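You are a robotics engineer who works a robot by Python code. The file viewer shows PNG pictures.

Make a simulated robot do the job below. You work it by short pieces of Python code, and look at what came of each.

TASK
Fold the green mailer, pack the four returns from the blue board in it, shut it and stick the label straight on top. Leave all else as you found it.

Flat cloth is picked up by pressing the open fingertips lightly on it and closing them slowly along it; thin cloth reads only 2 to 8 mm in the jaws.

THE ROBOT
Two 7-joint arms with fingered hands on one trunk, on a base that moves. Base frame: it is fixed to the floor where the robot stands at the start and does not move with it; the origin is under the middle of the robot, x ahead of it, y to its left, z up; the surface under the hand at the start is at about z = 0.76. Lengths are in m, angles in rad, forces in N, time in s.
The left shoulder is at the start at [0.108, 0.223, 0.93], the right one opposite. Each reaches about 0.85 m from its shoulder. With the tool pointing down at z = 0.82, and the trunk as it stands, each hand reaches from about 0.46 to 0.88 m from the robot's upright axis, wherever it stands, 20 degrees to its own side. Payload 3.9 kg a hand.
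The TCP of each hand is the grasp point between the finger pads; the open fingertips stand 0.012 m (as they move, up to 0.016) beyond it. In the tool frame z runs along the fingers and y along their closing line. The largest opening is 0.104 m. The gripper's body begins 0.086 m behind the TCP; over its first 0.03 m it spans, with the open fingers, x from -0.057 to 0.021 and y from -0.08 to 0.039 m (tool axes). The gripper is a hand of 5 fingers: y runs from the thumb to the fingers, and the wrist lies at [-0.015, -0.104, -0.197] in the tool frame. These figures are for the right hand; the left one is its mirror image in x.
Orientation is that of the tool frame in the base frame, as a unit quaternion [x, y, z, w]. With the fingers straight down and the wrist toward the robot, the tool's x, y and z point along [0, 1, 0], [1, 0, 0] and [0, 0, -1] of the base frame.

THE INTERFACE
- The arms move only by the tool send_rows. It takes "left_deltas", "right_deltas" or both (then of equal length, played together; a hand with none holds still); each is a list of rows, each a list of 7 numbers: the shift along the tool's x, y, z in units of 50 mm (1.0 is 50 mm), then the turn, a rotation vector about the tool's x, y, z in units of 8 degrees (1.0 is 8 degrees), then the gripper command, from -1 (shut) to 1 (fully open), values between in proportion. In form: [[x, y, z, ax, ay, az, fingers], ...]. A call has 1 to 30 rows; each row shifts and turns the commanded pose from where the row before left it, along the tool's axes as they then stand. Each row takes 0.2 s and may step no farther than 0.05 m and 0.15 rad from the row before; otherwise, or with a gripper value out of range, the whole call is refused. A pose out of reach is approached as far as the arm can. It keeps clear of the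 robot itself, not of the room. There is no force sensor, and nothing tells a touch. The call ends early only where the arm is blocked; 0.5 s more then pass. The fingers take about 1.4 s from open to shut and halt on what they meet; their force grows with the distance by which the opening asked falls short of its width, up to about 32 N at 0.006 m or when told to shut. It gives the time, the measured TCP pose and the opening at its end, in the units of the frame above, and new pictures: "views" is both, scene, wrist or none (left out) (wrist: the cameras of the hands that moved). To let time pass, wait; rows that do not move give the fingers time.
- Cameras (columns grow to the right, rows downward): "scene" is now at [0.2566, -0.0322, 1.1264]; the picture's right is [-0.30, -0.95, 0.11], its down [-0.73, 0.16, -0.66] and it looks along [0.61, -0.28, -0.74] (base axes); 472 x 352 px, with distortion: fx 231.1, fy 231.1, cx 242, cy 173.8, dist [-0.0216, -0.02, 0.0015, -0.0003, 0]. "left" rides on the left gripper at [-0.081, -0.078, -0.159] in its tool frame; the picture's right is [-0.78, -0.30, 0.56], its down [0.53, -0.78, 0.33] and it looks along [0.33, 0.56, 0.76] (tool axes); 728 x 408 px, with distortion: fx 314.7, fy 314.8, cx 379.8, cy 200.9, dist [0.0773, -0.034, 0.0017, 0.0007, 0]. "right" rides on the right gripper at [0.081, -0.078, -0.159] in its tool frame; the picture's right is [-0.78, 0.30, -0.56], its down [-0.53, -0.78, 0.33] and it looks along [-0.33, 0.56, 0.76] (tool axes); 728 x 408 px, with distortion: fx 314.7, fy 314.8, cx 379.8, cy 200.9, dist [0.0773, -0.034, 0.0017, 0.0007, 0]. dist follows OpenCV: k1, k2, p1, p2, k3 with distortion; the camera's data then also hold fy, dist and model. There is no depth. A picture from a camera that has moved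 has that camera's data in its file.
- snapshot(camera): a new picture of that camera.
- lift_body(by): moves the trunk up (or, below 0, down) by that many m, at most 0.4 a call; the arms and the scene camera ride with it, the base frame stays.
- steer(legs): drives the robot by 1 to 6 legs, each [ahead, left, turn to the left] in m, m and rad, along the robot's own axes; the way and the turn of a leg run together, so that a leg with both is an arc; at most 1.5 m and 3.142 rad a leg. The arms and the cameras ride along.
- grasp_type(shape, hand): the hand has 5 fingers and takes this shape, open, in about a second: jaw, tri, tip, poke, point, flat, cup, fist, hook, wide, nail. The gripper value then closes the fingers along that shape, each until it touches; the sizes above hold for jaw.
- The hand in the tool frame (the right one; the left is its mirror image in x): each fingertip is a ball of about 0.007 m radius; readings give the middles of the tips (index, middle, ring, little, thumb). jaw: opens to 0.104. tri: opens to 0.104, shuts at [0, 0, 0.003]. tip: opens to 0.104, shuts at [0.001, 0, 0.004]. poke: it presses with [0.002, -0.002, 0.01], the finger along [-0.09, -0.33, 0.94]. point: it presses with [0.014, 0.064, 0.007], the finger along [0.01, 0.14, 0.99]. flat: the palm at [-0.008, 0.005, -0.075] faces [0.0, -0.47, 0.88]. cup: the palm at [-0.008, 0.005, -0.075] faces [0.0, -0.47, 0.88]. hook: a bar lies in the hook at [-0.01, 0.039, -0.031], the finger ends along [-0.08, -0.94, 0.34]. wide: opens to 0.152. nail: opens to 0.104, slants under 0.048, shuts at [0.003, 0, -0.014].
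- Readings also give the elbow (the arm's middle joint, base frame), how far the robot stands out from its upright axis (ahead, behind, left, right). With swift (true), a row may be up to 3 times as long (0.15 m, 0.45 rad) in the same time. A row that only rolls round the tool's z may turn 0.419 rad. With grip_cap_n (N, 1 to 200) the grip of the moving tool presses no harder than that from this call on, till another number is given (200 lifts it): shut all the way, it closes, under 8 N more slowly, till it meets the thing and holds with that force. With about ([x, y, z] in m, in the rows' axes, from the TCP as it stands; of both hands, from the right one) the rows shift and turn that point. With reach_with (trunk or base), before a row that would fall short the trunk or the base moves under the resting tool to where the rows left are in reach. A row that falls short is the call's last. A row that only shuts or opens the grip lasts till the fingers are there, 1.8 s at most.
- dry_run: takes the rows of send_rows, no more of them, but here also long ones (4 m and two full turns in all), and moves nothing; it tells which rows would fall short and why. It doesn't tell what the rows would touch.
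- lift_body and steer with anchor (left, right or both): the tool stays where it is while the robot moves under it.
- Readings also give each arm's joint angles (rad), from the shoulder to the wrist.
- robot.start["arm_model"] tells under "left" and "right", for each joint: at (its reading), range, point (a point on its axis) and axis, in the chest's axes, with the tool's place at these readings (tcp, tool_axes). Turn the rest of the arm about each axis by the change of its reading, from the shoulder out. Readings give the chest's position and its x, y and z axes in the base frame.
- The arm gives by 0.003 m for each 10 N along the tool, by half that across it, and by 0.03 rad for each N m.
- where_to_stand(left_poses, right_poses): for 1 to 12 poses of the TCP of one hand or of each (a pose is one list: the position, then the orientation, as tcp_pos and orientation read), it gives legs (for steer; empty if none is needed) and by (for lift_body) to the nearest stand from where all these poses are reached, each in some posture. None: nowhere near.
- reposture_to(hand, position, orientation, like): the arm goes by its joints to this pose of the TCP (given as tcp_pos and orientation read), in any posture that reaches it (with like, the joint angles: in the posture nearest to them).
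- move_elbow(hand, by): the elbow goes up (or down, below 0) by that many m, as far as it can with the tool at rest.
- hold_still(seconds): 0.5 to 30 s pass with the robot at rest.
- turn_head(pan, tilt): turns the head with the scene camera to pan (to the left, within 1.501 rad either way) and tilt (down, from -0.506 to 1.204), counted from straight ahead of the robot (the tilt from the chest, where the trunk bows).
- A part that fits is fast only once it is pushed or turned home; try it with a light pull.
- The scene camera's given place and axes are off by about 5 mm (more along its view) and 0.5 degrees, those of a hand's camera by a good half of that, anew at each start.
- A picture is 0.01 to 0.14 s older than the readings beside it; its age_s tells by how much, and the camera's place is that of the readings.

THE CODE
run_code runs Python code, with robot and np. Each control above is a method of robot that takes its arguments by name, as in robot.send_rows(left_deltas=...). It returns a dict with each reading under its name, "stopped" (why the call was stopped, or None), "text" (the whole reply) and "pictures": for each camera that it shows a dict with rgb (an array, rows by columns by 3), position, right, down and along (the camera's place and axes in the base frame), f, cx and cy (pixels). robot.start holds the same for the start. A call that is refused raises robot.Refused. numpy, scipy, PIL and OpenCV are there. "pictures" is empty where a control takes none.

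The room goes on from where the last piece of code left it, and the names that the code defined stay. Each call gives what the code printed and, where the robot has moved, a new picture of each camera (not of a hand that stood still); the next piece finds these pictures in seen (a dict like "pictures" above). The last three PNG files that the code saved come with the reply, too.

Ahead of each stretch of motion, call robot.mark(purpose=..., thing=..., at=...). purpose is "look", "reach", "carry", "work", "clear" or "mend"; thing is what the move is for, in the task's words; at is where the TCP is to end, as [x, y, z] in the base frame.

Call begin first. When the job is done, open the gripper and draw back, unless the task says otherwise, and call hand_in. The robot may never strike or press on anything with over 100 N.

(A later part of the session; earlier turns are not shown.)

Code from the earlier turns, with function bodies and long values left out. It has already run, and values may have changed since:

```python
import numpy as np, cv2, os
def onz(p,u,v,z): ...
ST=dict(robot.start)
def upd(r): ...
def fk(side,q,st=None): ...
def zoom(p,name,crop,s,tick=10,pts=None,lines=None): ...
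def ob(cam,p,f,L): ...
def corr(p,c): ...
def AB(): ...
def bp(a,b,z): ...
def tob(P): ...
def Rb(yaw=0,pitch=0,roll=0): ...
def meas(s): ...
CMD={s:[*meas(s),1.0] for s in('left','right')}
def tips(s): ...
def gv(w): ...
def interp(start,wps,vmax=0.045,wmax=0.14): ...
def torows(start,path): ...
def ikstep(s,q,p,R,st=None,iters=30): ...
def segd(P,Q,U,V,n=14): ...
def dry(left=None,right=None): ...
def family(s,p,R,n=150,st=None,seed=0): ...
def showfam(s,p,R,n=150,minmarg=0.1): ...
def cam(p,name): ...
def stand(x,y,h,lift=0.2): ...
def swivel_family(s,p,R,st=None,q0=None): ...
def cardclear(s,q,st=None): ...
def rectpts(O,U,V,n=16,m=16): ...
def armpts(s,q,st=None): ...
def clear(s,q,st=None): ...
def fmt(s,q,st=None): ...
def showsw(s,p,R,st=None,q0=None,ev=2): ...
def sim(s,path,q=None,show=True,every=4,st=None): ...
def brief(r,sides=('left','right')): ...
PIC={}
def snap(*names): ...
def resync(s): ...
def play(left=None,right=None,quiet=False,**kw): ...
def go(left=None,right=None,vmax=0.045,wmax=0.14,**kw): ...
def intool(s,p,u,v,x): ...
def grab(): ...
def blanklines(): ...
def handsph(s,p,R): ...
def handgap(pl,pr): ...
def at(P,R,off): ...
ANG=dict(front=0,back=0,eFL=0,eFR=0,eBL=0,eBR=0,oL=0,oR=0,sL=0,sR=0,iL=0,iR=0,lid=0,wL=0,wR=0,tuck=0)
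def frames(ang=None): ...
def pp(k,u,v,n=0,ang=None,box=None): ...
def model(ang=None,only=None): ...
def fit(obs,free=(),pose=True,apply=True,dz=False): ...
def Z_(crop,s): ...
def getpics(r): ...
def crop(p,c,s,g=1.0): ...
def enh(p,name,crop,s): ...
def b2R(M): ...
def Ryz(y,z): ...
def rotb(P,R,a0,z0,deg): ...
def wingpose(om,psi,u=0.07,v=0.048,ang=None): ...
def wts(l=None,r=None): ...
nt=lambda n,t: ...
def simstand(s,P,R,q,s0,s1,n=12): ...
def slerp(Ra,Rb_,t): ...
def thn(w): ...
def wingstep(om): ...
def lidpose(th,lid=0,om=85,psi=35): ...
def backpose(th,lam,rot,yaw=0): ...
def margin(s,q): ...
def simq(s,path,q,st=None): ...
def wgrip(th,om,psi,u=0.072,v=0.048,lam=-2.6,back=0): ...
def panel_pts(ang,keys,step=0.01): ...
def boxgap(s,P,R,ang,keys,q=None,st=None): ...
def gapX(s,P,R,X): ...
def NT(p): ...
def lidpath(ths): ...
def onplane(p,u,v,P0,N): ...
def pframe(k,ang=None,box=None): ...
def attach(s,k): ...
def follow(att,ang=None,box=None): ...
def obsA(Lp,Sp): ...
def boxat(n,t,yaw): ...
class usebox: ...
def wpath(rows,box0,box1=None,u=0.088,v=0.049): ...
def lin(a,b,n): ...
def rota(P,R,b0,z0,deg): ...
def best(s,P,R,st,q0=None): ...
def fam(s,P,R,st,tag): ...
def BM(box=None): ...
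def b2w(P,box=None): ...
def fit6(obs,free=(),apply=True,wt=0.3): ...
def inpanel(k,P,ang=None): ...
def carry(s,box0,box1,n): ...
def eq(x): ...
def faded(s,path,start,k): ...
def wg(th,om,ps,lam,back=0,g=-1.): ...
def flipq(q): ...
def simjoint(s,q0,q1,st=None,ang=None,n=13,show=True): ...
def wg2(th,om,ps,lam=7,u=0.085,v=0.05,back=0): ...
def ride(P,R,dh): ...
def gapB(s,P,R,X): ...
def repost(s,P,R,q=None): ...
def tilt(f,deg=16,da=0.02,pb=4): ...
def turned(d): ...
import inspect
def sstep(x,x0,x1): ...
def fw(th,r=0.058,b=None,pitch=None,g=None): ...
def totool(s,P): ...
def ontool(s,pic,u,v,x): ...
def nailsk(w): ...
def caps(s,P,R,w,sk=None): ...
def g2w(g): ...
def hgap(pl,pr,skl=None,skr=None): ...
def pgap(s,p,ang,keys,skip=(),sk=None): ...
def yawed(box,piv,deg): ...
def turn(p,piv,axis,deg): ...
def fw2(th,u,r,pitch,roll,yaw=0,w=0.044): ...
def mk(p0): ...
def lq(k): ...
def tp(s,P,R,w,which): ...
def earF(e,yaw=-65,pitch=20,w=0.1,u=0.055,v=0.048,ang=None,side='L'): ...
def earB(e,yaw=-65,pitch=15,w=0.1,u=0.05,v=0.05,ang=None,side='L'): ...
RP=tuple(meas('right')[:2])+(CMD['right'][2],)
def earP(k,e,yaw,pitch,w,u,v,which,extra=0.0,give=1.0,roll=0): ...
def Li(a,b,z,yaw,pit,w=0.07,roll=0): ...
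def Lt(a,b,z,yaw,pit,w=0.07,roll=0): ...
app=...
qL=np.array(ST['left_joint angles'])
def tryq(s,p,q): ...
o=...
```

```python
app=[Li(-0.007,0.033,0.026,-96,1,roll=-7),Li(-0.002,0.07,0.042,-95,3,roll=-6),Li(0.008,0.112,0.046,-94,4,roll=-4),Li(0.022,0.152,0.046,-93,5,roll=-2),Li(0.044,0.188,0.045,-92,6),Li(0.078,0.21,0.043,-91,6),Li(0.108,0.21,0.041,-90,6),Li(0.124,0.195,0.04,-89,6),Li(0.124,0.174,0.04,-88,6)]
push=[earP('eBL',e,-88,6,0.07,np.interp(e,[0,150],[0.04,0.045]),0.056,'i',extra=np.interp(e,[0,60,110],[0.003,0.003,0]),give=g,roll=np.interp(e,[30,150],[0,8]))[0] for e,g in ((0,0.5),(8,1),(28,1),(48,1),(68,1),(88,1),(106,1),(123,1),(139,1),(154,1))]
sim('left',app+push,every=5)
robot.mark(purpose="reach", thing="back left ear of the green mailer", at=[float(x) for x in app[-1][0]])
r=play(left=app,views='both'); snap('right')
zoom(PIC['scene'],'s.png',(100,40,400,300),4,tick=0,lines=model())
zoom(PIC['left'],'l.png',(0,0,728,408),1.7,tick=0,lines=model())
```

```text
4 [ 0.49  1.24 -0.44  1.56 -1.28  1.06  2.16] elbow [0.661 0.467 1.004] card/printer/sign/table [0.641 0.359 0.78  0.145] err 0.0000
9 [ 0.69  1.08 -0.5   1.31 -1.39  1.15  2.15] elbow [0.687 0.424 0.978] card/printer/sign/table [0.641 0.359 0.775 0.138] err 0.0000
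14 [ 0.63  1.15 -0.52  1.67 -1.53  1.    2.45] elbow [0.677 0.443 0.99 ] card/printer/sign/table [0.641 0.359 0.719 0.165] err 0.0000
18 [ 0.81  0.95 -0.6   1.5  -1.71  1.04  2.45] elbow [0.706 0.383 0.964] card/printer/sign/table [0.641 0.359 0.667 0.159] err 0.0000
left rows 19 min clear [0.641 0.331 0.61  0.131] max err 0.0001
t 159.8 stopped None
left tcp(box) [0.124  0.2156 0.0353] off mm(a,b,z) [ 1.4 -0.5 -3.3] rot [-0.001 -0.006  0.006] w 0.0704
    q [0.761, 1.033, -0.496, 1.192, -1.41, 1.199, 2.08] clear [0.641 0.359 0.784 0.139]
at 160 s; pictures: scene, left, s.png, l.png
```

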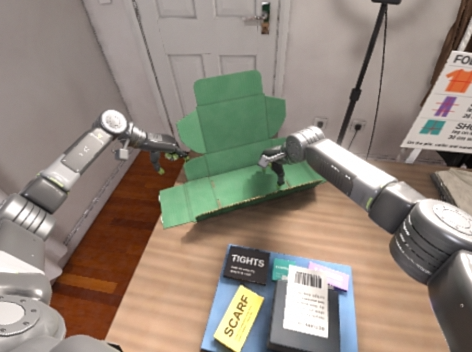

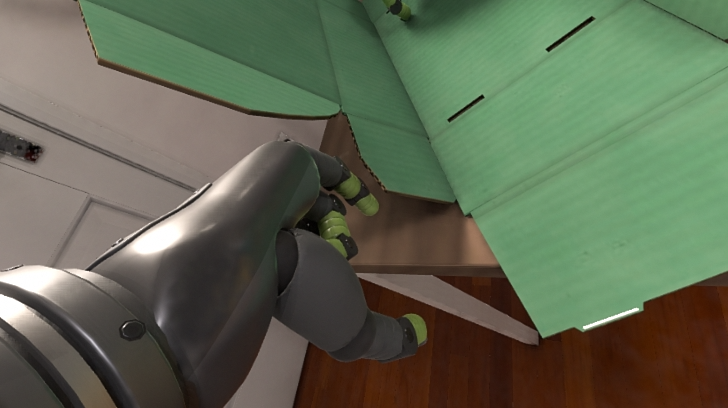

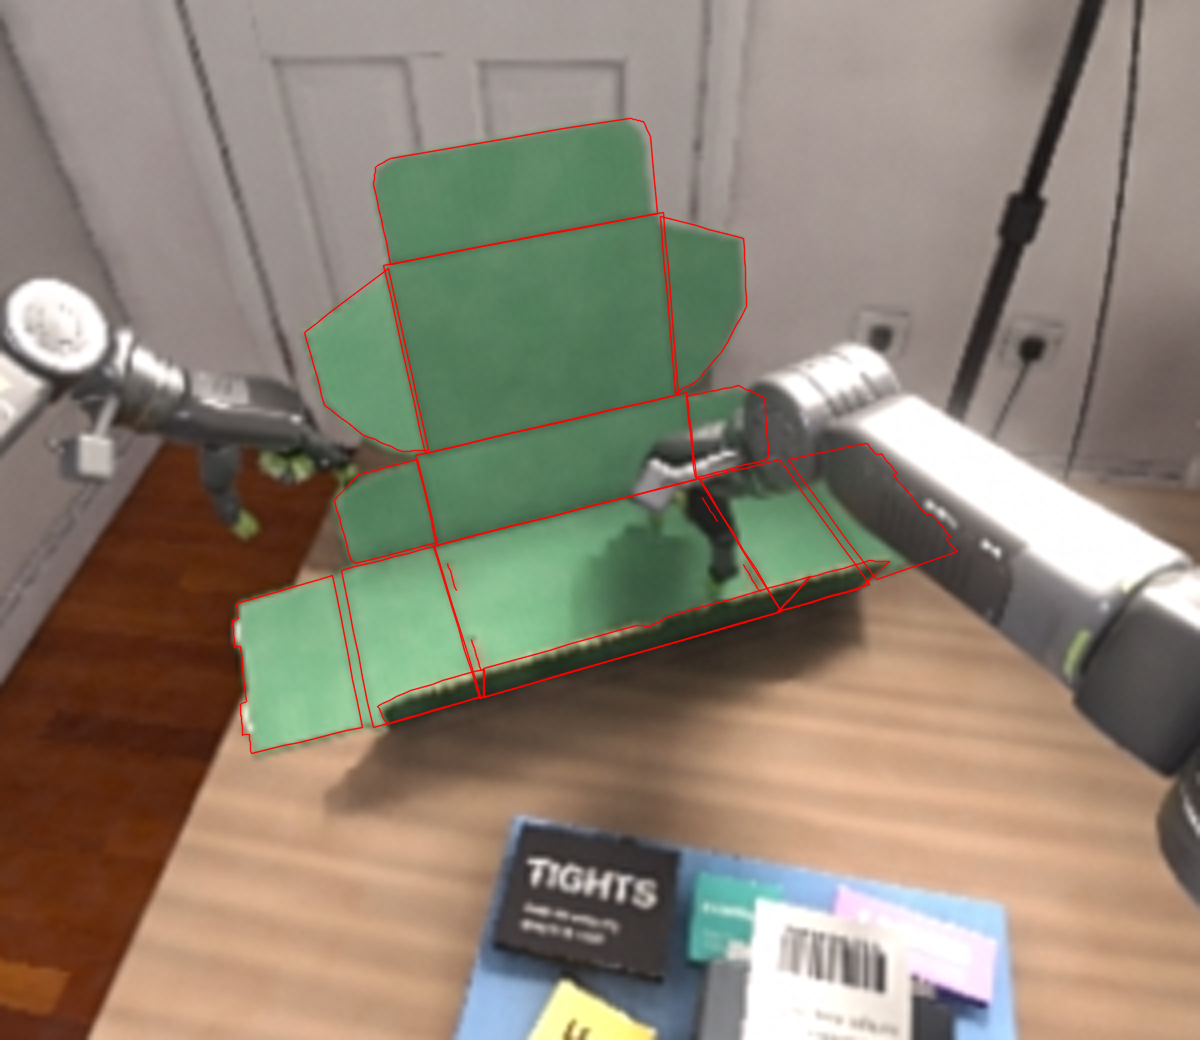

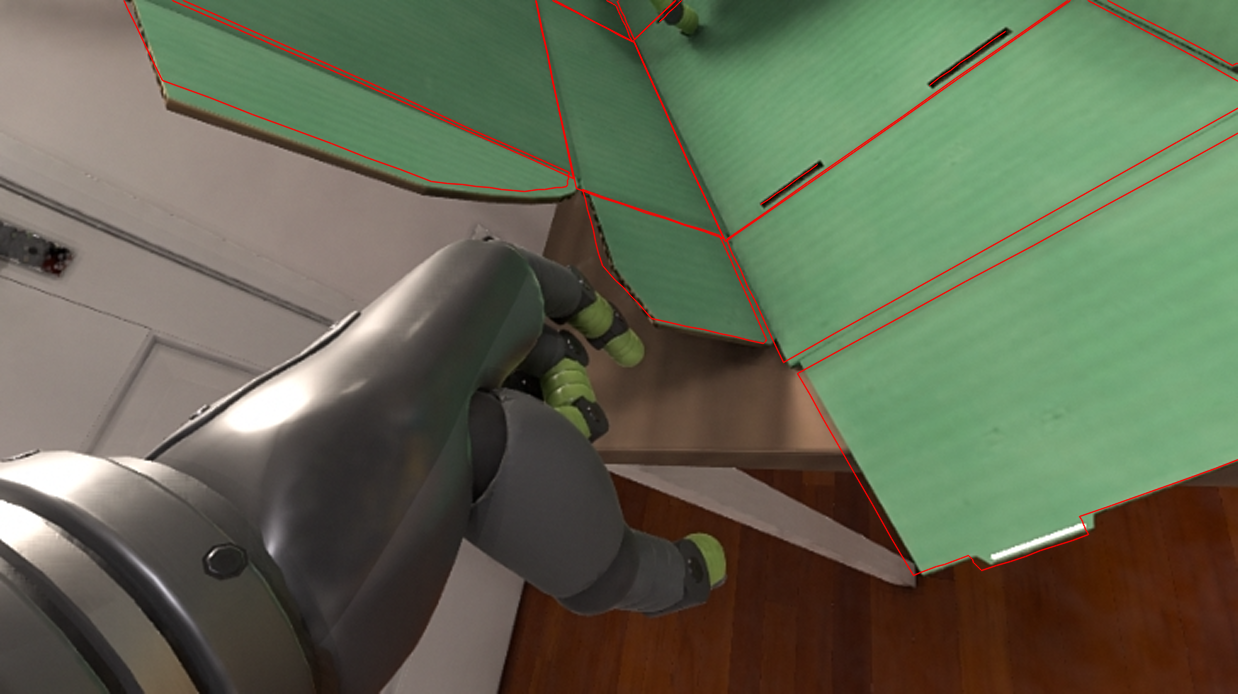

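```python
for u,v in ((612,449),(843,453),(1200,470)): print(np.round(tob(onz(PIC['left'],u/1.7,v/1.7,0.761)),4), np.round(NT(onz(PIC['left'],u/1.7,v/1.7,0.761)),4))
resync('left'); ANG['wL']=7
robot.mark(purpose="work", thing="back left ear of the green mailer", at=[float(x) for x in push[-1][0]])
r=play(left=push,views='both'); snap('right')
a=dict(ANG,eBL=152,back=52)
zoom(PIC['scene'],'s.png',(100,40,400,300),4,tick=0,lines=model(a))
zoom(PIC['left'],'l.png',(0,0,728,408),1.7,tick=0,lines=model(a))
zoom(PIC['right'],'r.png',(0,0,728,408),1.7,tick=0,lines=model(a))
```

```text
[0.168  0.1896 0.    ] [0.922 0.477]
[0.0728 0.2383 0.    ] [0.816 0.478]
[-0.0015  0.2786  0.    ] [0.731 0.482]
t 162.3 stopped None
left tcp(box) [0.0803 0.1119 0.0582] off mm(a,b,z) [-1.2  1.3  2.3] rot [-0.003  0.007  0.001] w 0.071
    q [0.805, 0.96, -0.593, 1.517, -1.707, 1.044, 2.459] clear [0.642 0.36  0.669 0.162]
at 162 s; pictures: scene, left, s.png, l.png, r.png
```

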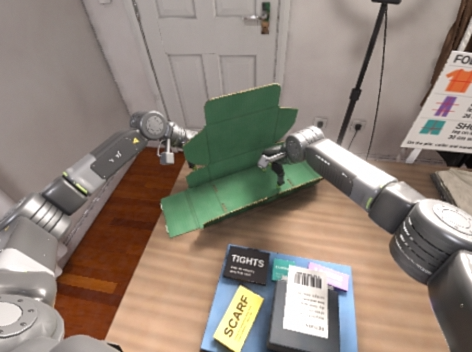

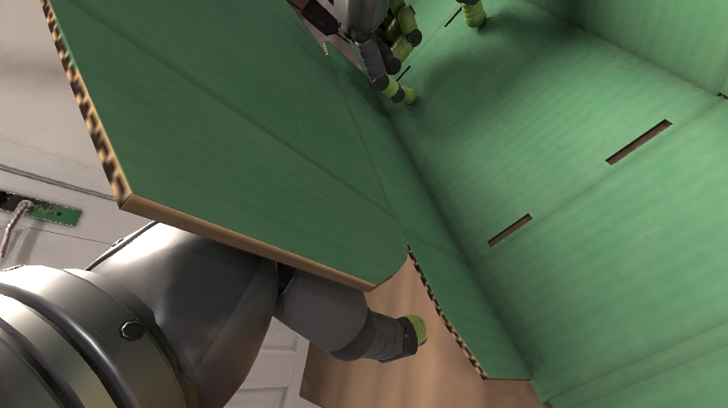

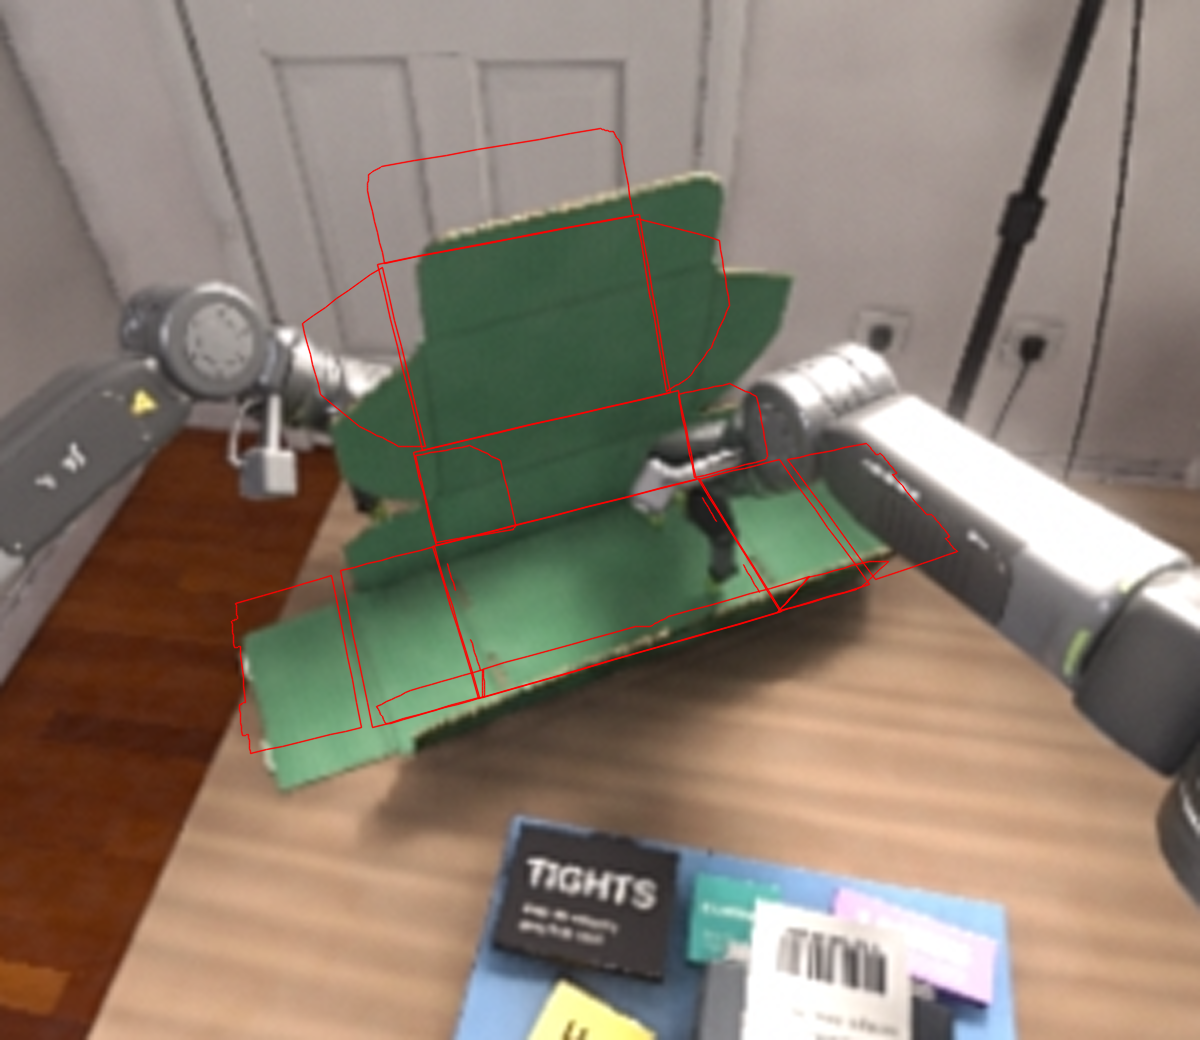

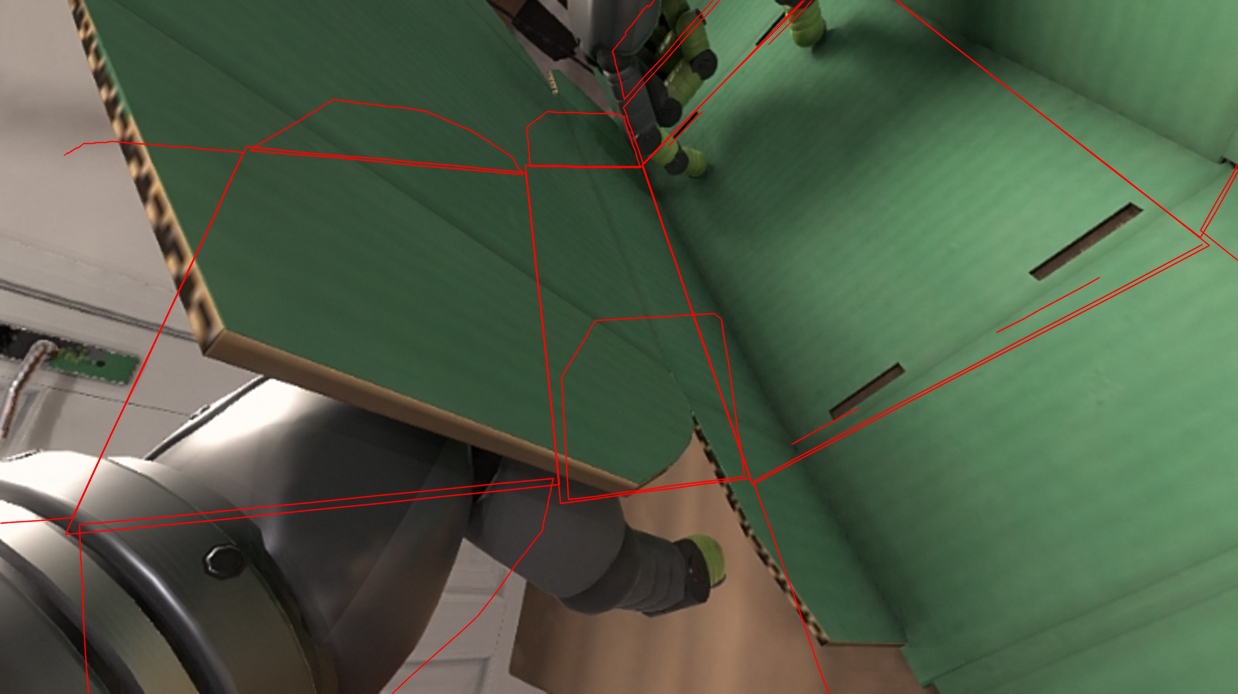

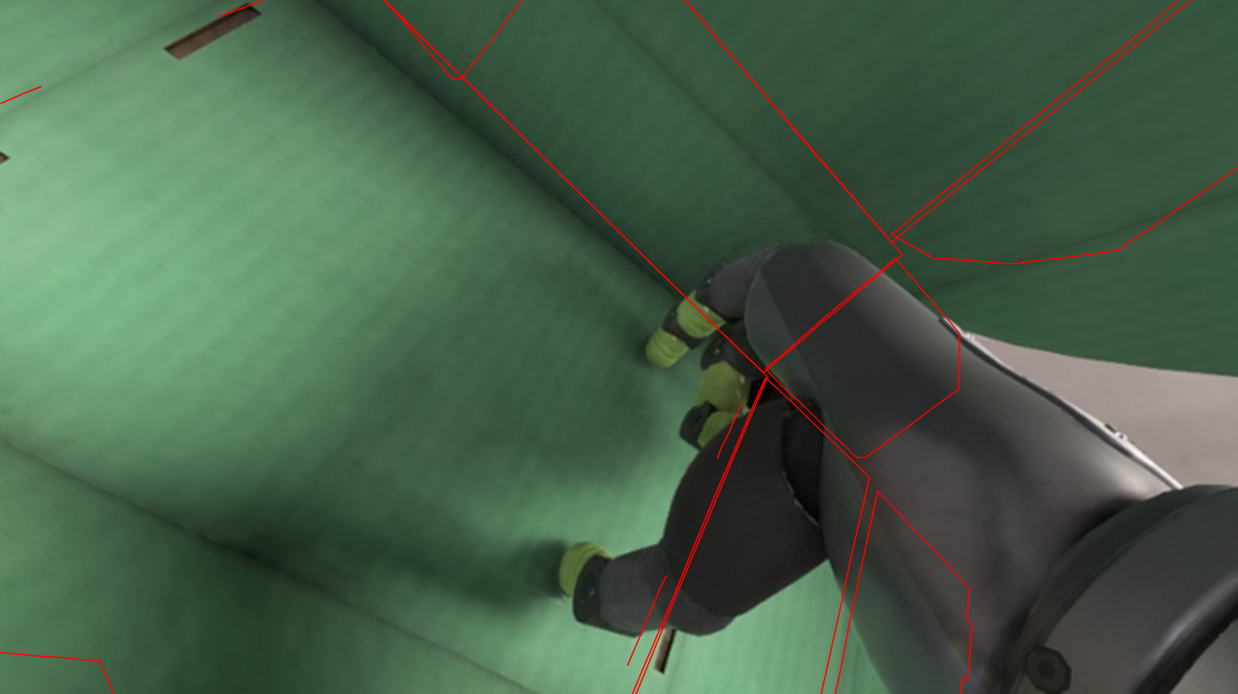

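```python
Lp=PIC['left'];Sp=PIC['scene'];Rp=PIC['right']
A0=dict(ANG); ANG.update(back=118,lid=0,eBL=0,wL=0)
obs=[(Lp,'front',0.116,0,1222/1.7,160/1.7),(Lp,'floor',0.1115,-0.055,1137/1.7,207/1.7),(Lp,'floor',0.1115,-0.026,1035/1.7,276/1.7),(Lp,'floor',0.1115,0.026,900/1.7,368/1.7),(Lp,'floor',0.1115,0.055,833/1.7,416/1.7),
 (Sp,'iL',-0.0703,0.0766,100+280/4,40+791/4),(Sp,'iL',0.0703,0.0766,100+246/4,40+637/4),(Sp,'lid',-0.1083,0.1485,100+715/4,40+266/4),(Sp,'lid',0.1083,0.1485,100+424/4,40+342/4),
 (Lp,'eBL',0.0584,0.071,826/1.7,641/1.7),(Lp,'eBL',0.002,0.069,904/1.7,643/1.7),(Lp,'wL',0.1163,0.07,222/1.7,329/1.7),(Lp,'wL',0.061,0.07,638/1.7,486/1.7),(Lp,'back',0.116,0.0786,696/1.7,418/1.7)]
fit(obs,free=('back','lid','eBL','wL'))
print('R',tob(meas('right')[0]),meas('right')[0]-CMD['right'][0],[np.round(tob(t),3) for t in tips('right')[[0,4]]],'L',[np.round(tob(t),3) for t in tips('left')[[0,4]]])
LP=tuple(meas('left')[:2])+(CMD['left'][2],);RP=tuple(meas('right')[:2])+(CMD['right'][2],)
print(pgap('left',LP,ANG,['back','lid','wL','eBL']),pgap('right',RP,ANG,['back','lid','wR']))
zoom(PIC['left'],'l.png',(0,0,728,408),1.7,tick=0,lines=model())
```

```text
box [ 0.8792 -0.0747  0.761 ] yaw 13.35 moved [-5.6 -6.4 -0. ] {'back': np.float64(94.0), 'lid': np.float64(5.8), 'eBL': np.float64(3.3), 'wL': np.float64(10.7)} res [  4.3  -1.6  -4.1   1.3   0.6  -0.7  -2.2   2.5  -0.8   1.1  -0.4   0.4  -2.1   0.6   1.1  -1.   -2.    1.5   1.8   2.2  -0.7  -0.2  -3.9  -5.3   4.3   8.4
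 -14.8 -11.8]
R [-0.0035 -0.0663  0.0124] [0.0013 0.0003 0.0044] [array([ 0.039, -0.065,  0.009]), array([-0.046, -0.068,  0.012])] L [array([0.096, 0.065, 0.059]), array([0.103, 0.149, 0.051])]
{'back': (0.011, 'i'), 'lid': (0.001, 'p'), 'wL': (0.002, 'p'), 'eBL': (0.018, 't')} {'back': (0.02, 'i'), 'lid': (0.027, 'i'), 'wR': (0.033, 'r')}
at 162 s; pictures: l.png
```

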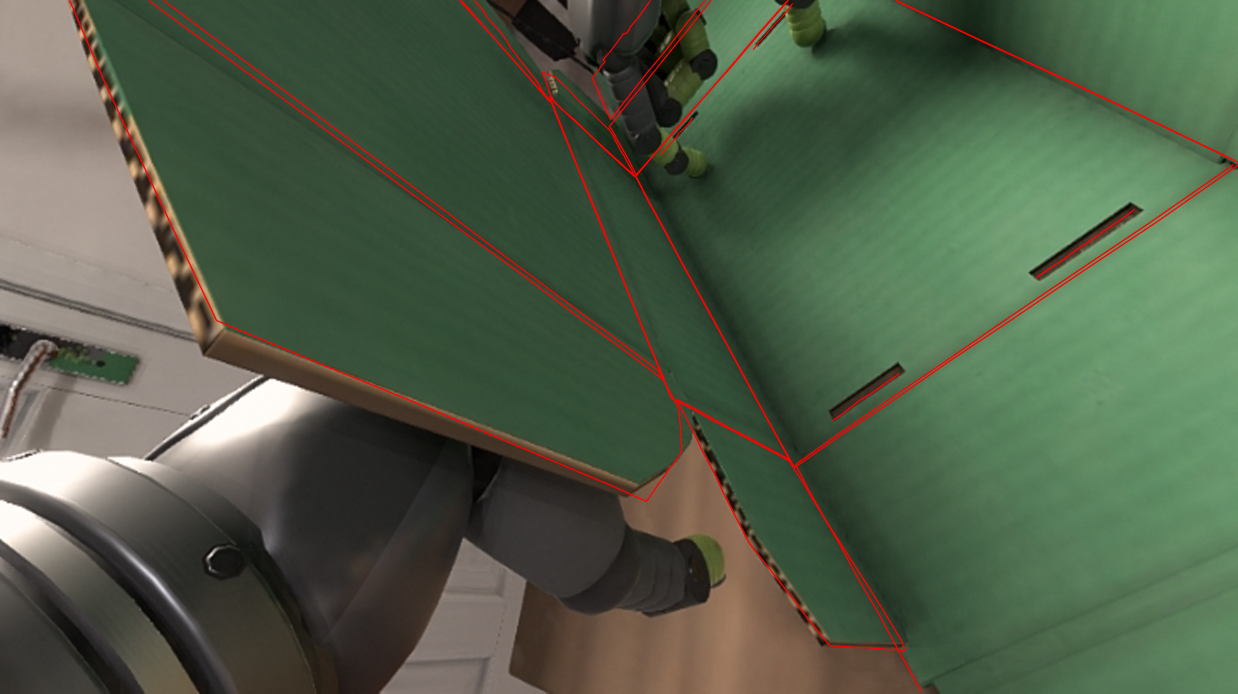

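```python
def jawsk(w):
    h=w/2; C=[]
    for n,x,zt,mcp in (('i',0.006,0.003,[0.005,0.028,-0.080]),('m',-0.011,0.004,[-0.012,0.028,-0.078]),('r',-0.028,0.0,[-0.029,0.026,-0.08])):
        tip=np.array([x,h+0.007,zt]); dip=np.array([x,h+0.011+(0.07-w)*0.1,zt-0.017+(0.07-w)*0.03]); pip=np.array([x,0.048+(w-0.07)*0.28,zt-0.04])
        C+=[(n,mcp,0.011,pip,0.0085),(n,pip,0.0085,dip,0.007),(n+'tip',dip,0.007,tip,0.007)]
    k=w/0.104
    tip=np.array([-0.0425,0.01+0.047*k,-0.012-0.007*k]); pip=np.array([-0.044,0.032+0.018*k,-0.048-0.006*k])
    C+=[('l',[-0.046,0.02,-0.086],0.011,pip,0.008),('l',pip,0.008,tip,0.007)]
    tt=np.array([0,-h-0.008,0.002]); ti=np.array([0,-h-0.013-(0.07-w)*0.1,-0.02+(0.07-w)*0.04]); tm=np.array([0,-0.046-(w-0.07)*0.25,-0.052])
    C+=[('t',[0,-0.027,-0.086],0.019,tm,0.014),('t',tm,0.011,ti,0.009),('ttip',ti,0.009,tt,0.0075)]
    return C
ANGP=dict(ANG); ANG.update(back=67,lid=4,eBL=0,wL=10,front=69)
for yaw,b in ((0,0.012),(-6,0.012),(-6,0.0)):
    q=(bp(0.027,b,0.0135),Rb(yaw,-1,0),gv(0.07))
    print(yaw,b,tryq('right',q,np.array(ST['right_joint angles']))[1],[ (t,pgap('right',q,dict(ANG,back=t),['back'],sk=jawsk)['back']) for t in (70,76,82)])
RPB=(bp(0.027,0.008,0.0135),Rb(-4,-1,0),gv(0.07))
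def earQ(k,e,wallang,yaw,pitch,w,u,v,which,extra=0.0,roll=0):
    wall='front' if k[1]=='F' else 'back'; s='left' if k[2]=='L' else 'right'
    a=dict(ANG); a[k]=e; a[wall]=wallang
    return tp(s,pp(k,u,v,-(0.010 if which=='t' else 0.009)-extra,a),Rb(yaw,pitch,roll),w,which),a
for e,wa,roll in ((0,78,-10),(20,82,-8),(40,82,-5),(60,80,0),(90,70,3),(120,58,6),(145,52,8)):
    p,a=earQ('eBL',e,wa,-93,8,0.07,0.036,0.06,'i',roll=roll)
    print(e,np.round(tob(p[0]),3),pgap('left',p,a,['eBL','back','wL','iL','oL'],skip=('itip',)),hgap(p,RPB,skr=jawsk),tryq('left',p,np.array(ST['left_joint angles']))[1][:20])
```

```text
0 0.012 marg 0.08 err 0.000 jump 0.10 clear [0.19 0.17 0.43 0.12] q [ 1.39 -0.32 -1.52  0.62  1.17 -0.81  0.22] [(70, (0.003, 'mtip')), (76, (0.002, 'mtip')), (82, (-0.001, 'm'))]
-6 0.012 marg 0.08 err 0.000 jump 0.18 clear [0.19 0.17 0.44 0.12] q [ 1.39 -0.32 -1.55  0.65  1.09 -0.83  0.41] [(70, (0.003, 'itip')), (76, (0.002, 'i')), (82, (-0.001, 'i'))]
-6 0.0 marg 0.09 err 0.000 jump 0.17 clear [0.19 0.17 0.43 0.12] q [ 1.4  -0.31 -1.54  0.63  1.11 -0.82  0.37] [(70, (0.003, 'itip')), (76, (0.002, 'i')), (82, (-0.001, 'i'))]
0 [0.097 0.217 0.032] {'eBL': (-0.003, 'i'), 'back': (0.048, 'i'), 'wL': (0.024, 'p'), 'iL': (0.027, 'ttip'), 'oL': (0.046, 'i')} (0.148, 'i', 'p') marg 0.64 err 0.000 
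20 [0.074 0.216 0.036] {'eBL': (-0.002, 'i'), 'back': (0.049, 'i'), 'wL': (0.018, 'p'), 'iL': (0.018, 'ttip'), 'oL': (0.046, 'i')} (0.136, 'i', 'c') marg 0.60 err 0.000 
40 [0.055 0.209 0.039] {'eBL': (-0.003, 'i'), 'back': (0.05, 'i'), 'wL': (0.009, 'p'), 'iL': (0.02, 'ttip'), 'oL': (0.049, 'i')} (0.114, 'p', 'c') marg 0.57 err 0.000 
60 [0.04  0.195 0.043] {'eBL': (-0.004, 'i'), 'back': (0.051, 'r'), 'wL': (0.0, 'p'), 'iL': (0.024, 'ttip'), 'oL': (0.044, 'ttip')} (0.089, 'p', 'c') marg 0.53 err 0.000 
90 [0.036 0.166 0.053] {'eBL': (-0.001, 'i'), 'back': (0.045, 'l'), 'wL': (0.019, 'l'), 'iL': (0.034, 'ttip'), 'oL': (0.036, 'ttip')} (0.061, 'p', 'c') marg 0.44 err 0.000 
120 [0.051 0.135 0.06 ] {'eBL': (0.005, 'i'), 'back': (0.047, 'l'), 'wL': (0.035, 'l'), 'iL': (0.047, 'ttip'), 'oL': (0.041, 'ttip')} (0.051, 'p', 'c') marg 0.40 err 0.000 
145 [0.069 0.113 0.053] {'eBL': (0.01, 'i'), 'back': (0.04, 'l'), 'wL': (0.032, 'l'), 'iL': (0.056, 'ttip'), 'oL': (0.034, 'ttip')} (0.036, 'i', 'p') marg 0.42 err 0.000
at 162 s; pictures: none, as the robot has not moved
```

```python
for pit,rolls in ((22,(0,0,3,6,8,8,8)),(26,(0,0,3,6,8,8,8))):
  for (e,wa),roll in zip(((0,78),(20,83),(40,83),(60,81),(90,70),(120,58),(145,52)),rolls):
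    p,a=earQ('eBL',e,wa,-92,pit,0.066,0.054,0.057,'i',roll=roll)
    print(pit,e,np.round(tob(p[0]),3),pgap('left',p,a,['eBL','back','wL','iL','oL'],skip=('itip',)),hgap(p,RPB,skr=jawsk)[0],tryq('left',p,np.array(ST['left_joint angles']))[1][:10])
```

```text
22 0 [0.1   0.21  0.041] {'eBL': (-0.002, 'i'), 'back': (0.05, 'i'), 'wL': (0.024, 'i'), 'iL': (0.027, 'ttip'), 'oL': (0.051, 'ttip')} 0.148 marg 0.68 
22 20 [0.075 0.21  0.045] {'eBL': (0.001, 'i'), 'back': (0.051, 'i'), 'wL': (0.023, 'i'), 'iL': (0.017, 'ttip'), 'oL': (0.048, 'ttip')} 0.133 marg 0.65 
22 40 [0.057 0.203 0.047] {'eBL': (0.001, 'i'), 'back': (0.052, 'i'), 'wL': (0.022, 'r'), 'iL': (0.019, 'ttip'), 'oL': (0.043, 'ttip')} 0.113 marg 0.61 
22 60 [0.044 0.189 0.05 ] {'eBL': (0.002, 'i'), 'back': (0.054, 'i'), 'wL': (0.015, 'l'), 'iL': (0.022, 'ttip'), 'oL': (0.035, 'ttip')} 0.094 marg 0.57 
22 90 [0.044 0.162 0.06 ] {'eBL': (0.005, 'i'), 'back': (0.052, 'r'), 'wL': (0.017, 'l'), 'iL': (0.032, 'ttip'), 'oL': (0.032, 'ttip')} 0.072 marg 0.55 
22 120 [0.062 0.132 0.064] {'eBL': (0.009, 'i'), 'back': (0.047, 'r'), 'wL': (0.026, 'l'), 'iL': (0.048, 'ttip'), 'oL': (0.036, 'ttip')} 0.063 marg 0.55 
22 145 [0.081 0.112 0.057] {'eBL': (0.012, 'i'), 'back': (0.029, 'ttip'), 'wL': (0.02, 'l'), 'iL': (0.058, 'ttip'), 'oL': (0.029, 'ttip')} 0.047 marg 0.57 
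26 0 [0.1   0.209 0.038] {'eBL': (-0.001, 'i'), 'back': (0.052, 'i'), 'wL': (0.027, 'i'), 'iL': (0.024, 'ttip'), 'oL': (0.047, 'ttip')} 0.148 marg 0.70 
26 20 [0.075 0.209 0.042] {'eBL': (0.001, 'i'), 'back': (0.052, 'i'), 'wL': (0.025, 'i'), 'iL': (0.012, 'ttip'), 'oL': (0.043, 'ttip')} 0.135 marg 0.67 
26 40 [0.057 0.202 0.044] {'eBL': (0.002, 'i'), 'back': (0.053, 'i'), 'wL': (0.028, 'r'), 'iL': (0.014, 'ttip'), 'oL': (0.038, 'ttip')} 0.116 marg 0.63 
26 60 [0.044 0.189 0.048] {'eBL': (0.003, 'i'), 'back': (0.054, 'i'), 'wL': (0.021, 'l'), 'iL': (0.017, 'ttip'), 'oL': (0.03, 'ttip')} 0.097 marg 0.60 
26 90 [0.044 0.161 0.057] {'eBL': (0.006, 'i'), 'back': (0.053, 'r'), 'wL': (0.017, 'l'), 'iL': (0.027, 'ttip'), 'oL': (0.027, 'ttip')} 0.075 marg 0.57 
26 120 [0.062 0.132 0.061] {'eBL': (0.01, 'i'), 'back': (0.046, 'r'), 'wL': (0.024, 'l'), 'iL': (0.045, 'ttip'), 'oL': (0.031, 'ttip')} 0.064 marg 0.57 
26 145 [0.081 0.111 0.054] {'eBL': (0.013, 'i'), 'back': (0.025, 'ttip'), 'wL': (0.017, 'l'), 'iL': (0.055, 'ttip'), 'oL': (0.025, 'ttip')} 0.047 marg 0.59
at 162 s; pictures: none, as the robot has not moved
```

```python
ret=[Li(0.106,0.088,0.059,-95,8,roll=6),Li(0.116,0.118,0.058,-94,13,roll=4),Li(0.123,0.148,0.057,-93,19,0.068,roll=2),Li(0.124,0.174,0.054,-92,25,0.066,roll=0)]
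print(pgap('left',ret[-1],ANG,['eBL','wL','iL']))
sim('left',ret,every=4)
robot.mark(purpose="mend", thing="back left ear of the green mailer", at=[float(x) for x in ret[-1][0]])
r=play(left=ret,views='both'); snap('right')
zoom(PIC['scene'],'s.png',(100,40,400,300),4,tick=0,lines=model())
zoom(PIC['left'],'l.png',(0,0,728,408),1.7,tick=0,lines=model())
```

```text
{'eBL': (0.011, 'itip'), 'wL': (0.025, 'i'), 'iL': (0.048, 'ttip')}
3 [ 0.37  1.09 -0.23  1.32 -1.04  0.99  1.86] elbow [0.652 0.451 0.958] card/printer/sign/table [0.642 0.36  0.808 0.121] err 0.0001
left rows 4 min clear [0.642 0.36  0.697 0.121] max err 0.0001
t 163.6 stopped None
left tcp(box) [0.1254 0.2131 0.0432] off mm(a,b,z) [0.1 1.6 3.4] rot [-0.01   0.     0.001] w 0.0682
    q [0.342, 1.079, -0.176, 1.333, -1.045, 1.007, 1.871] clear [0.642 0.359 0.812 0.123]
at 164 s; pictures: scene, left, s.png, l.png
```

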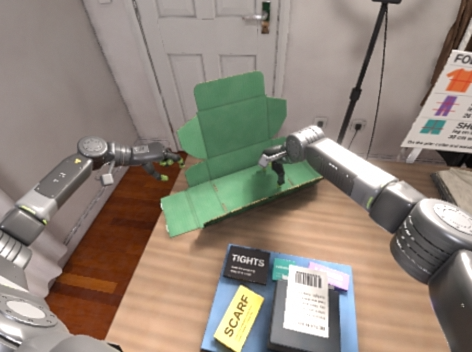

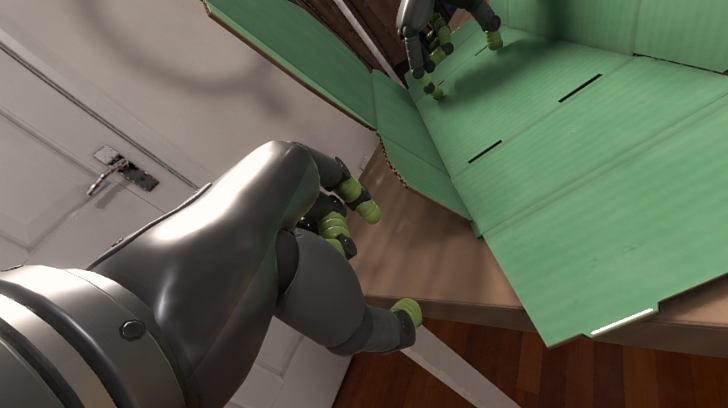

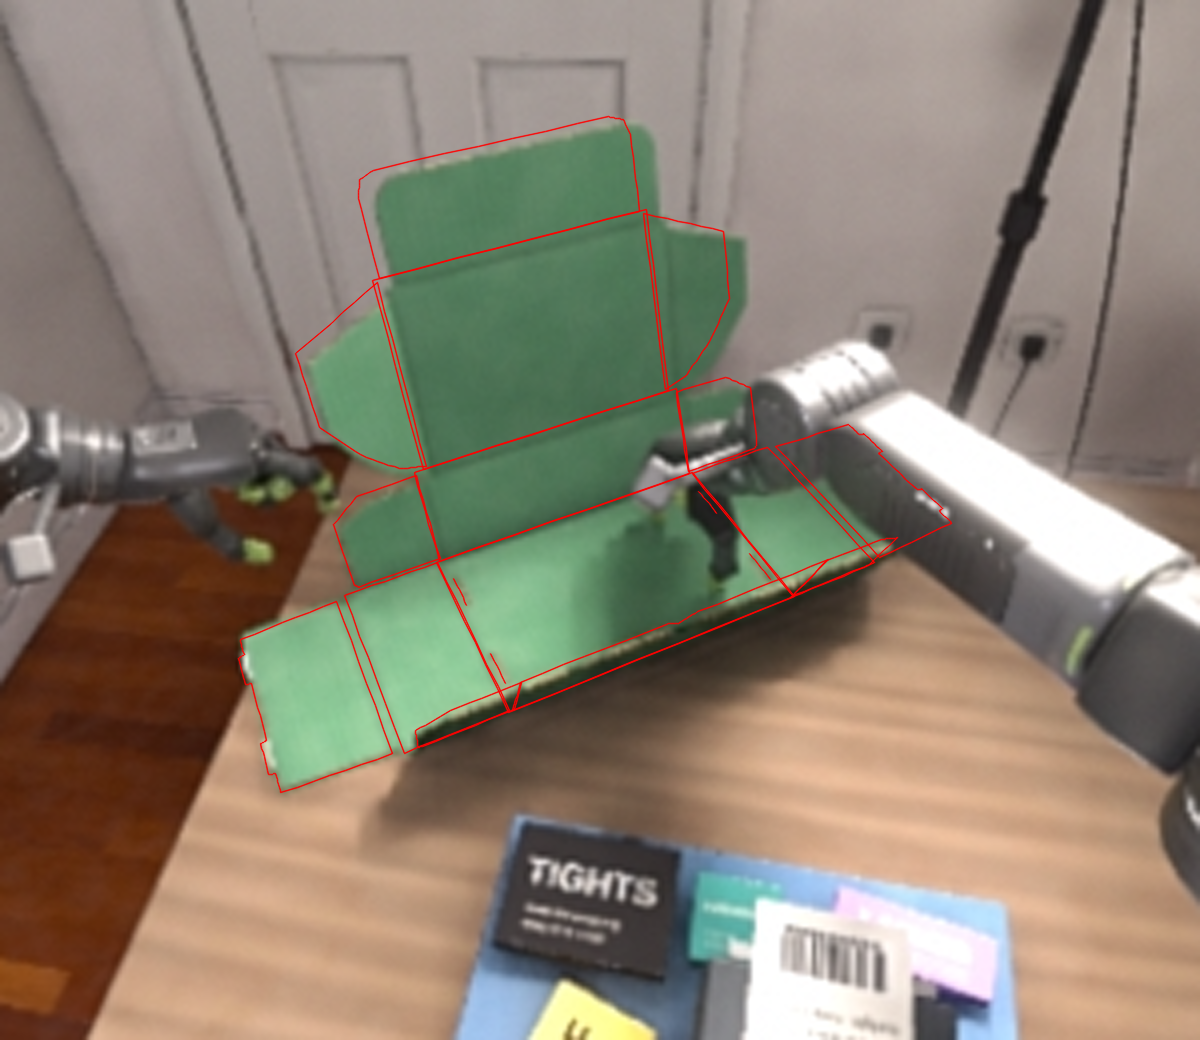

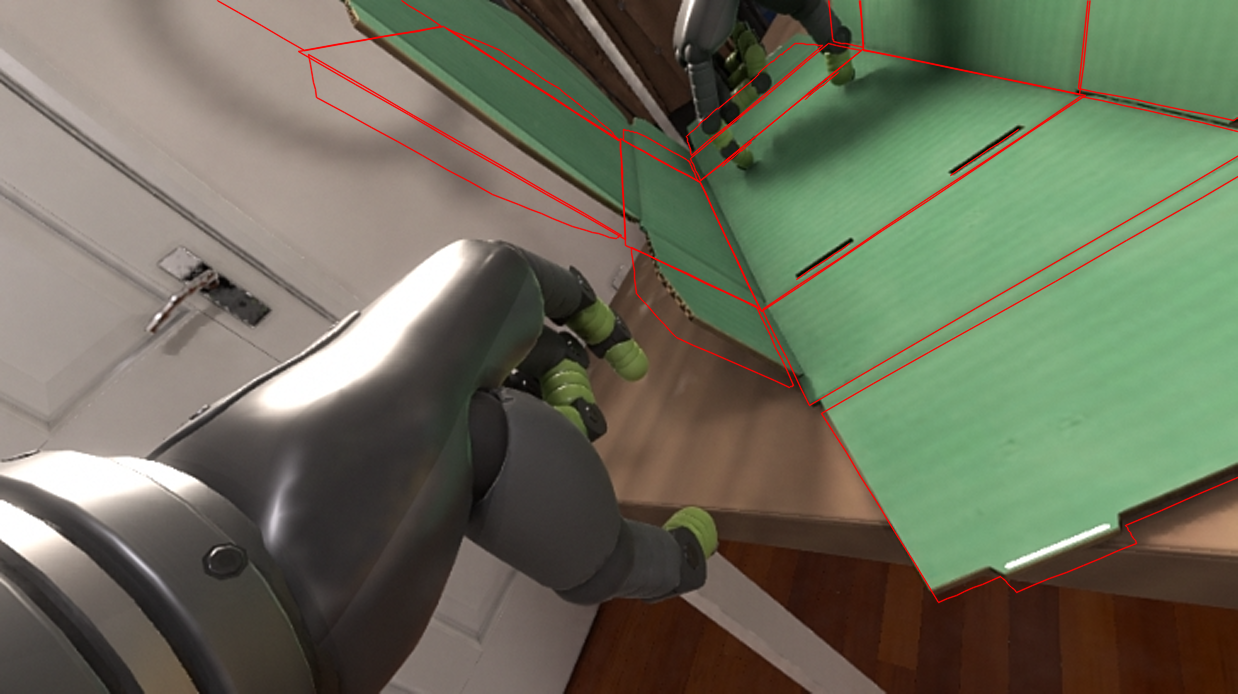

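```python
Lp=PIC['left'];Sp=PIC['scene']
obs=[(Lp,'front',0.116,0,1079/1.7,93/1.7),(Lp,'floor',0.1115,-0.055,1020/1.7,127/1.7),(Lp,'floor',0.1115,-0.026,952/1.7,172/1.7),(Lp,'floor',0.1115,0.026,851/1.7,241/1.7),(Lp,'floor',0.1115,0.055,798/1.7,276/1.7),
 (Sp,'iL',-0.0703,0.0766,100+280/4,40+791/4),(Sp,'iL',0.0703,0.0766,100+244/4,40+637/4),(Sp,'lid',-0.1083,0.1485,100+661/4,40+218/4),(Sp,'lid',0.1083,0.1485,100+388/4,40+290/4),
 (Lp,'eBL',0.0584,0.071,692/1.7,318/1.7),(Lp,'eBL',0.002,0.069,799/1.7,377/1.7),(Lp,'wL',0.1163,0.07,358/1.7,22/1.7),(Lp,'iL',0.0703,0.0766,932/1.7,590/1.7)]
fit(obs,free=('back','lid','eBL','wL'))
resync('left')
RPB=(bp(0.027,0.008,0.0045),Rb(-4,-1,0),gv(0.07))
robot.mark(purpose="reach", thing="floor of the green mailer", at=[float(x) for x in RPB[0]])
r=play(right=[(bp(-0.002,-0.06,0.022),Rb(2,-1,0),gv(0.07)),(bp(0.0,-0.045,0.032),Rb(1,-1,0),gv(0.07))])
r=robot.grasp_type(shape='jaw',hand='right'); upd(r); CMD['right'][2]=1.0
pathR=[(bp(0.006,-0.022,0.032),Rb(-1,-1,0),gv(0.085)),(bp(0.016,0.0,0.028),Rb(-3,-1,0),gv(0.07)),(bp(0.024,0.008,0.021),Rb(-4,-1,0),gv(0.07)),(bp(0.027,0.008,0.013),Rb(-4,-1,0),gv(0.07)),RPB]
sim('right',pathR,every=5)
r=play(right=pathR,views='both'); snap('left')
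print([np.round(tob(t),3) for t in tips('right')])
zoom(PIC['left'],'l.png',(0,0,728,408),1.7,tick=0,lines=model())
```

```text
box [ 0.8771 -0.077   0.761 ] yaw 12.83 moved [-2.6 -1.8 -0. ] {'back': np.float64(71.6), 'lid': np.float64(8.8), 'eBL': np.float64(2.7), 'wL': np.float64(9.2)} res [ 1.2 -1.6 -1.7 -0.3  0.1 -1.1 -1.4 -0.8 -0.4 -1.1  0.1 -0.2 -0.7 -0.1  2.  -0.7 -0.7 -0.4 -2.4 -0.9  0.  -1.  -1.2 -0.7  0.7  1.4]
t 164.5 stopped None
right tcp(box) [-0.0003 -0.0442  0.0321] off mm(a,b,z) [-0.3  0.8  0.1] rot [ 0.001  0.006 -0.003] w 0.07
    q [1.433, -0.101, -1.529, 0.867, 1.21, -0.852, 0.237] clear [0.152 0.192 0.413 0.14 ]
4 [ 1.39 -0.3  -1.57  0.66  1.12 -0.8   0.37] elbow [ 0.525 -0.197  1.02 ] card/printer/sign/table [0.213 0.17  0.469 0.111] err 0.0001
right rows 5 min clear [0.167 0.17  0.433 0.111] max err 0.0001
t 166.9 stopped None
right tcp(box) [0.0276 0.0072 0.0131] off mm(a,b,z) [ 0.6 -0.8  8.6] rot [ 0.004 -0.013 -0.001] w 0.0656
    q [1.391, -0.29, -1.552, 0.689, 1.094, -0.817, 0.391] clear [0.209 0.172 0.469 0.12 ]
[array([0.065, 0.009, 0.009]), array([ 0.064, -0.007,  0.008]), array([ 0.068, -0.024,  0.013]), array([ 0.07 , -0.04 ,  0.026]), array([-0.014,  0.01 ,  0.01 ])]
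at 167 s; pictures: scene, right, l.png
```

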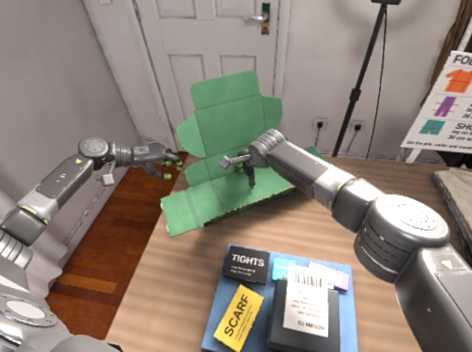

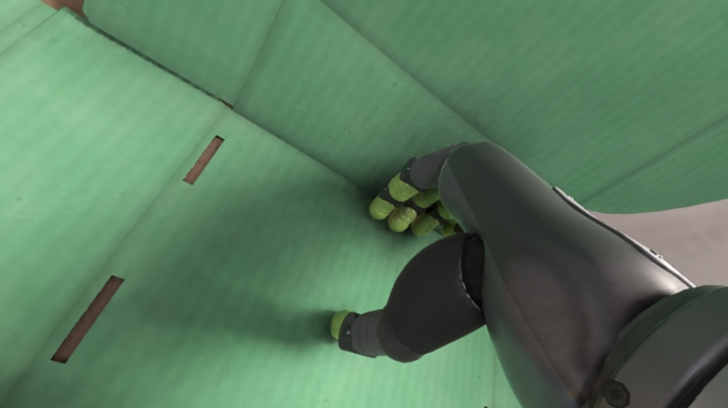

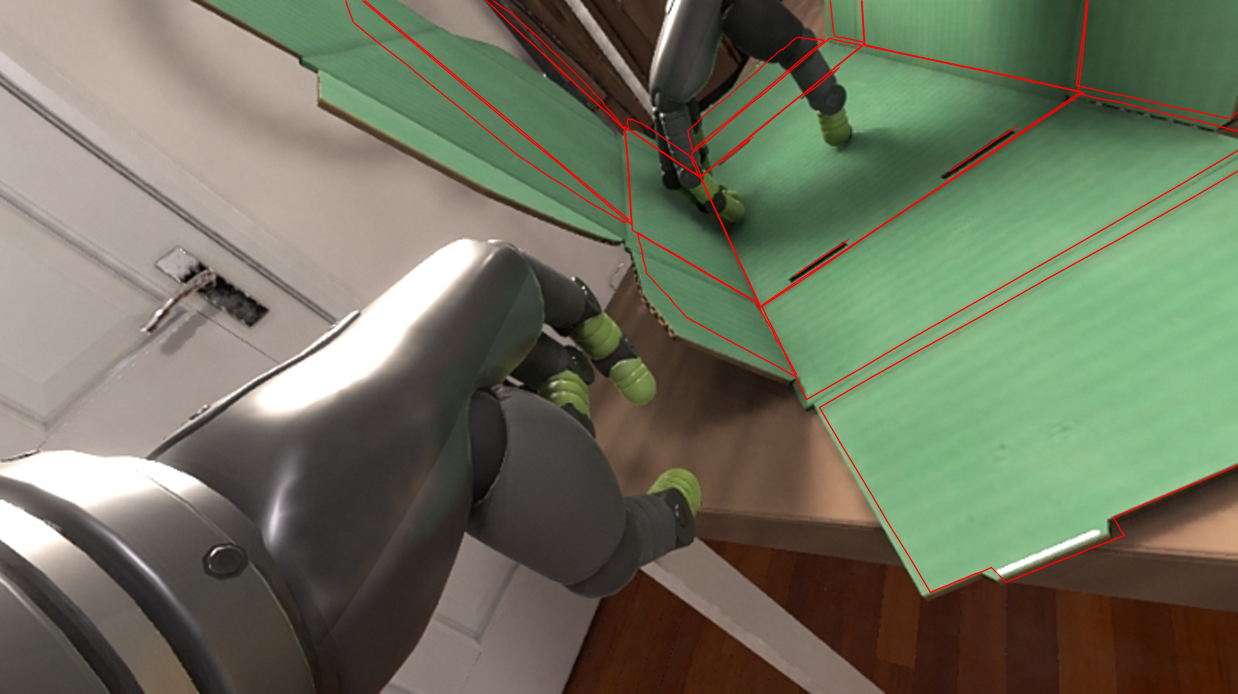

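```python
Lp=PIC['left'];Rp=PIC['right']
obs=[(Lp,'floor',0.1115,-0.055,1014/1.7,130/1.7),(Lp,'floor',0.1115,-0.026,945/1.7,176/1.7),(Lp,'floor',0.1115,0.026,846/1.7,244/1.7),(Lp,'floor',0.1115,0.055,793/1.7,279/1.7),
 (Rp,'floor',0.1115,0.055,219,138),(Rp,'floor',0.1115,0.026,188,182),(Rp,'floor',0.1115,-0.026,118,278),(Rp,'floor',0.1115,-0.055,59,361),
 (Lp,'eBL',0.0584,0.071,674/1.7,335/1.7),(Lp,'eBL',0.002,0.069,792/1.7,380/1.7),(Lp,'wL',0.1163,0.07,322/1.7,102/1.7),(Lp,'iL',0.0703,0.0766,926/1.7,595/1.7),(Lp,'lid',0.1083,0.1485,304/1.7,58/1.7)]
fit(obs,free=('back','lid','eBL','wL'))
print('left tips',[np.round(totool('left',t),4).tolist() for t in tips('left')],ST['left_grip_width'],g2w(CMD['left'][2]))
RP=tuple(meas('right')[:2])+(CMD['right'][2],)
ITIP=totool('left',tips('left')[0])
def earI(e,wa,roll,extra=0.0,u=0.052,v=0.057):
    a=dict(ANG,eBL=e,back=wa); R=Rb(-92,25,roll)
    return (pp('eBL',u,v,-0.009-extra,a)-R@ITIP,R,CMD['left'][2]),a
seq=[(0,68,0),(10,70,0),(26,71,1),(44,71,3),(62,70,5),(80,68,7),(96,65,8)]
push=[earI(*s)[0] for s in seq]
for s in seq[::2]:
    p,a=earI(*s); print(s,pgap('left',p,a,['eBL','back','wL','iL','oL'],skip=('itip',)),hgap(p,RP,skr=jawsk)[0])
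sim('left',push,every=7)
robot.mark(purpose="work", thing="back left ear of the green mailer", at=[float(x) for x in earI(148,52,10)[0][0]])
r=play(left=push[:4],views='both'); snap('right')
a=earI(*seq[3])[1]
zoom(PIC['left'],'l.png',(0,0,728,408),1.7,tick=0,lines=model(a))
zoom(PIC['right'],'r.png',(0,0,728,408),1.7,tick=0,lines=model(a))
```

```text
box [ 0.8817 -0.0757  0.761 ] yaw 13.41 moved [ 4.8  0.3 -0. ] {'back': np.float64(61.0), 'lid': np.float64(13.3), 'eBL': np.float64(5.1), 'wL': np.float64(12.4)} res [-5.5  1.2 -2.3 -0.4 -3.8  0.1 -2.3 -0.2 -1.1  2.1 -0.1  0.2 -3.5  5.7  0.2  1.  -3.4  1.4  0.5 -3.  -1.  -0.5 -1.   1.9 -4.7 -1.7]
left tips [[-0.001, 0.0209, -0.0017], [0.0085, -0.0022, -0.0595], [0.0258, -0.0045, -0.0664], [0.0373, -0.0051, -0.0706], [-0.0009, -0.023, 0.0002]] 0.0684 0.066
(0, 68, 0) {'eBL': (-0.006, 'i'), 'back': (0.032, 'i'), 'wL': (0.011, 'i'), 'iL': (0.03, 'ttip'), 'oL': (0.037, 'ttip')} 0.133
(26, 71, 1) {'eBL': (-0.004, 'i'), 'back': (0.037, 'i'), 'wL': (0.011, 'm'), 'iL': (0.018, 'ttip'), 'oL': (0.029, 'ttip')} 0.127
(62, 70, 5) {'eBL': (0.0, 'i'), 'back': (0.048, 'r'), 'wL': (-0.003, 'l'), 'iL': (0.026, 'ttip'), 'oL': (0.027, 'ttip')} 0.092
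(96, 65, 8) {'eBL': (0.002, 'i'), 'back': (0.047, 'r'), 'wL': (0.016, 'l'), 'iL': (0.044, 'ttip'), 'oL': (0.033, 'ttip')} 0.066
6 [ 0.32  1.15 -0.35  1.78 -1.4   0.59  2.31] elbow [0.646 0.463 0.969] card/printer/sign/table [0.642 0.359 0.71  0.146] err 0.0000
left rows 7 min clear [0.642 0.359 0.71  0.118] max err 0.0000
t 169.0 stopped None
left tcp(box) [0.0636 0.1793 0.0521] off mm(a,b,z) [-2.2 -1.1  0.5] rot [ 0.005  0.003 -0.006] w 0.0687
    q [0.195, 1.155, -0.194, 1.656, -1.133, 0.738, 2.056] clear [0.642 0.36  0.759 0.133]
at 169 s; pictures: scene, right, left, l.png, r.png
```

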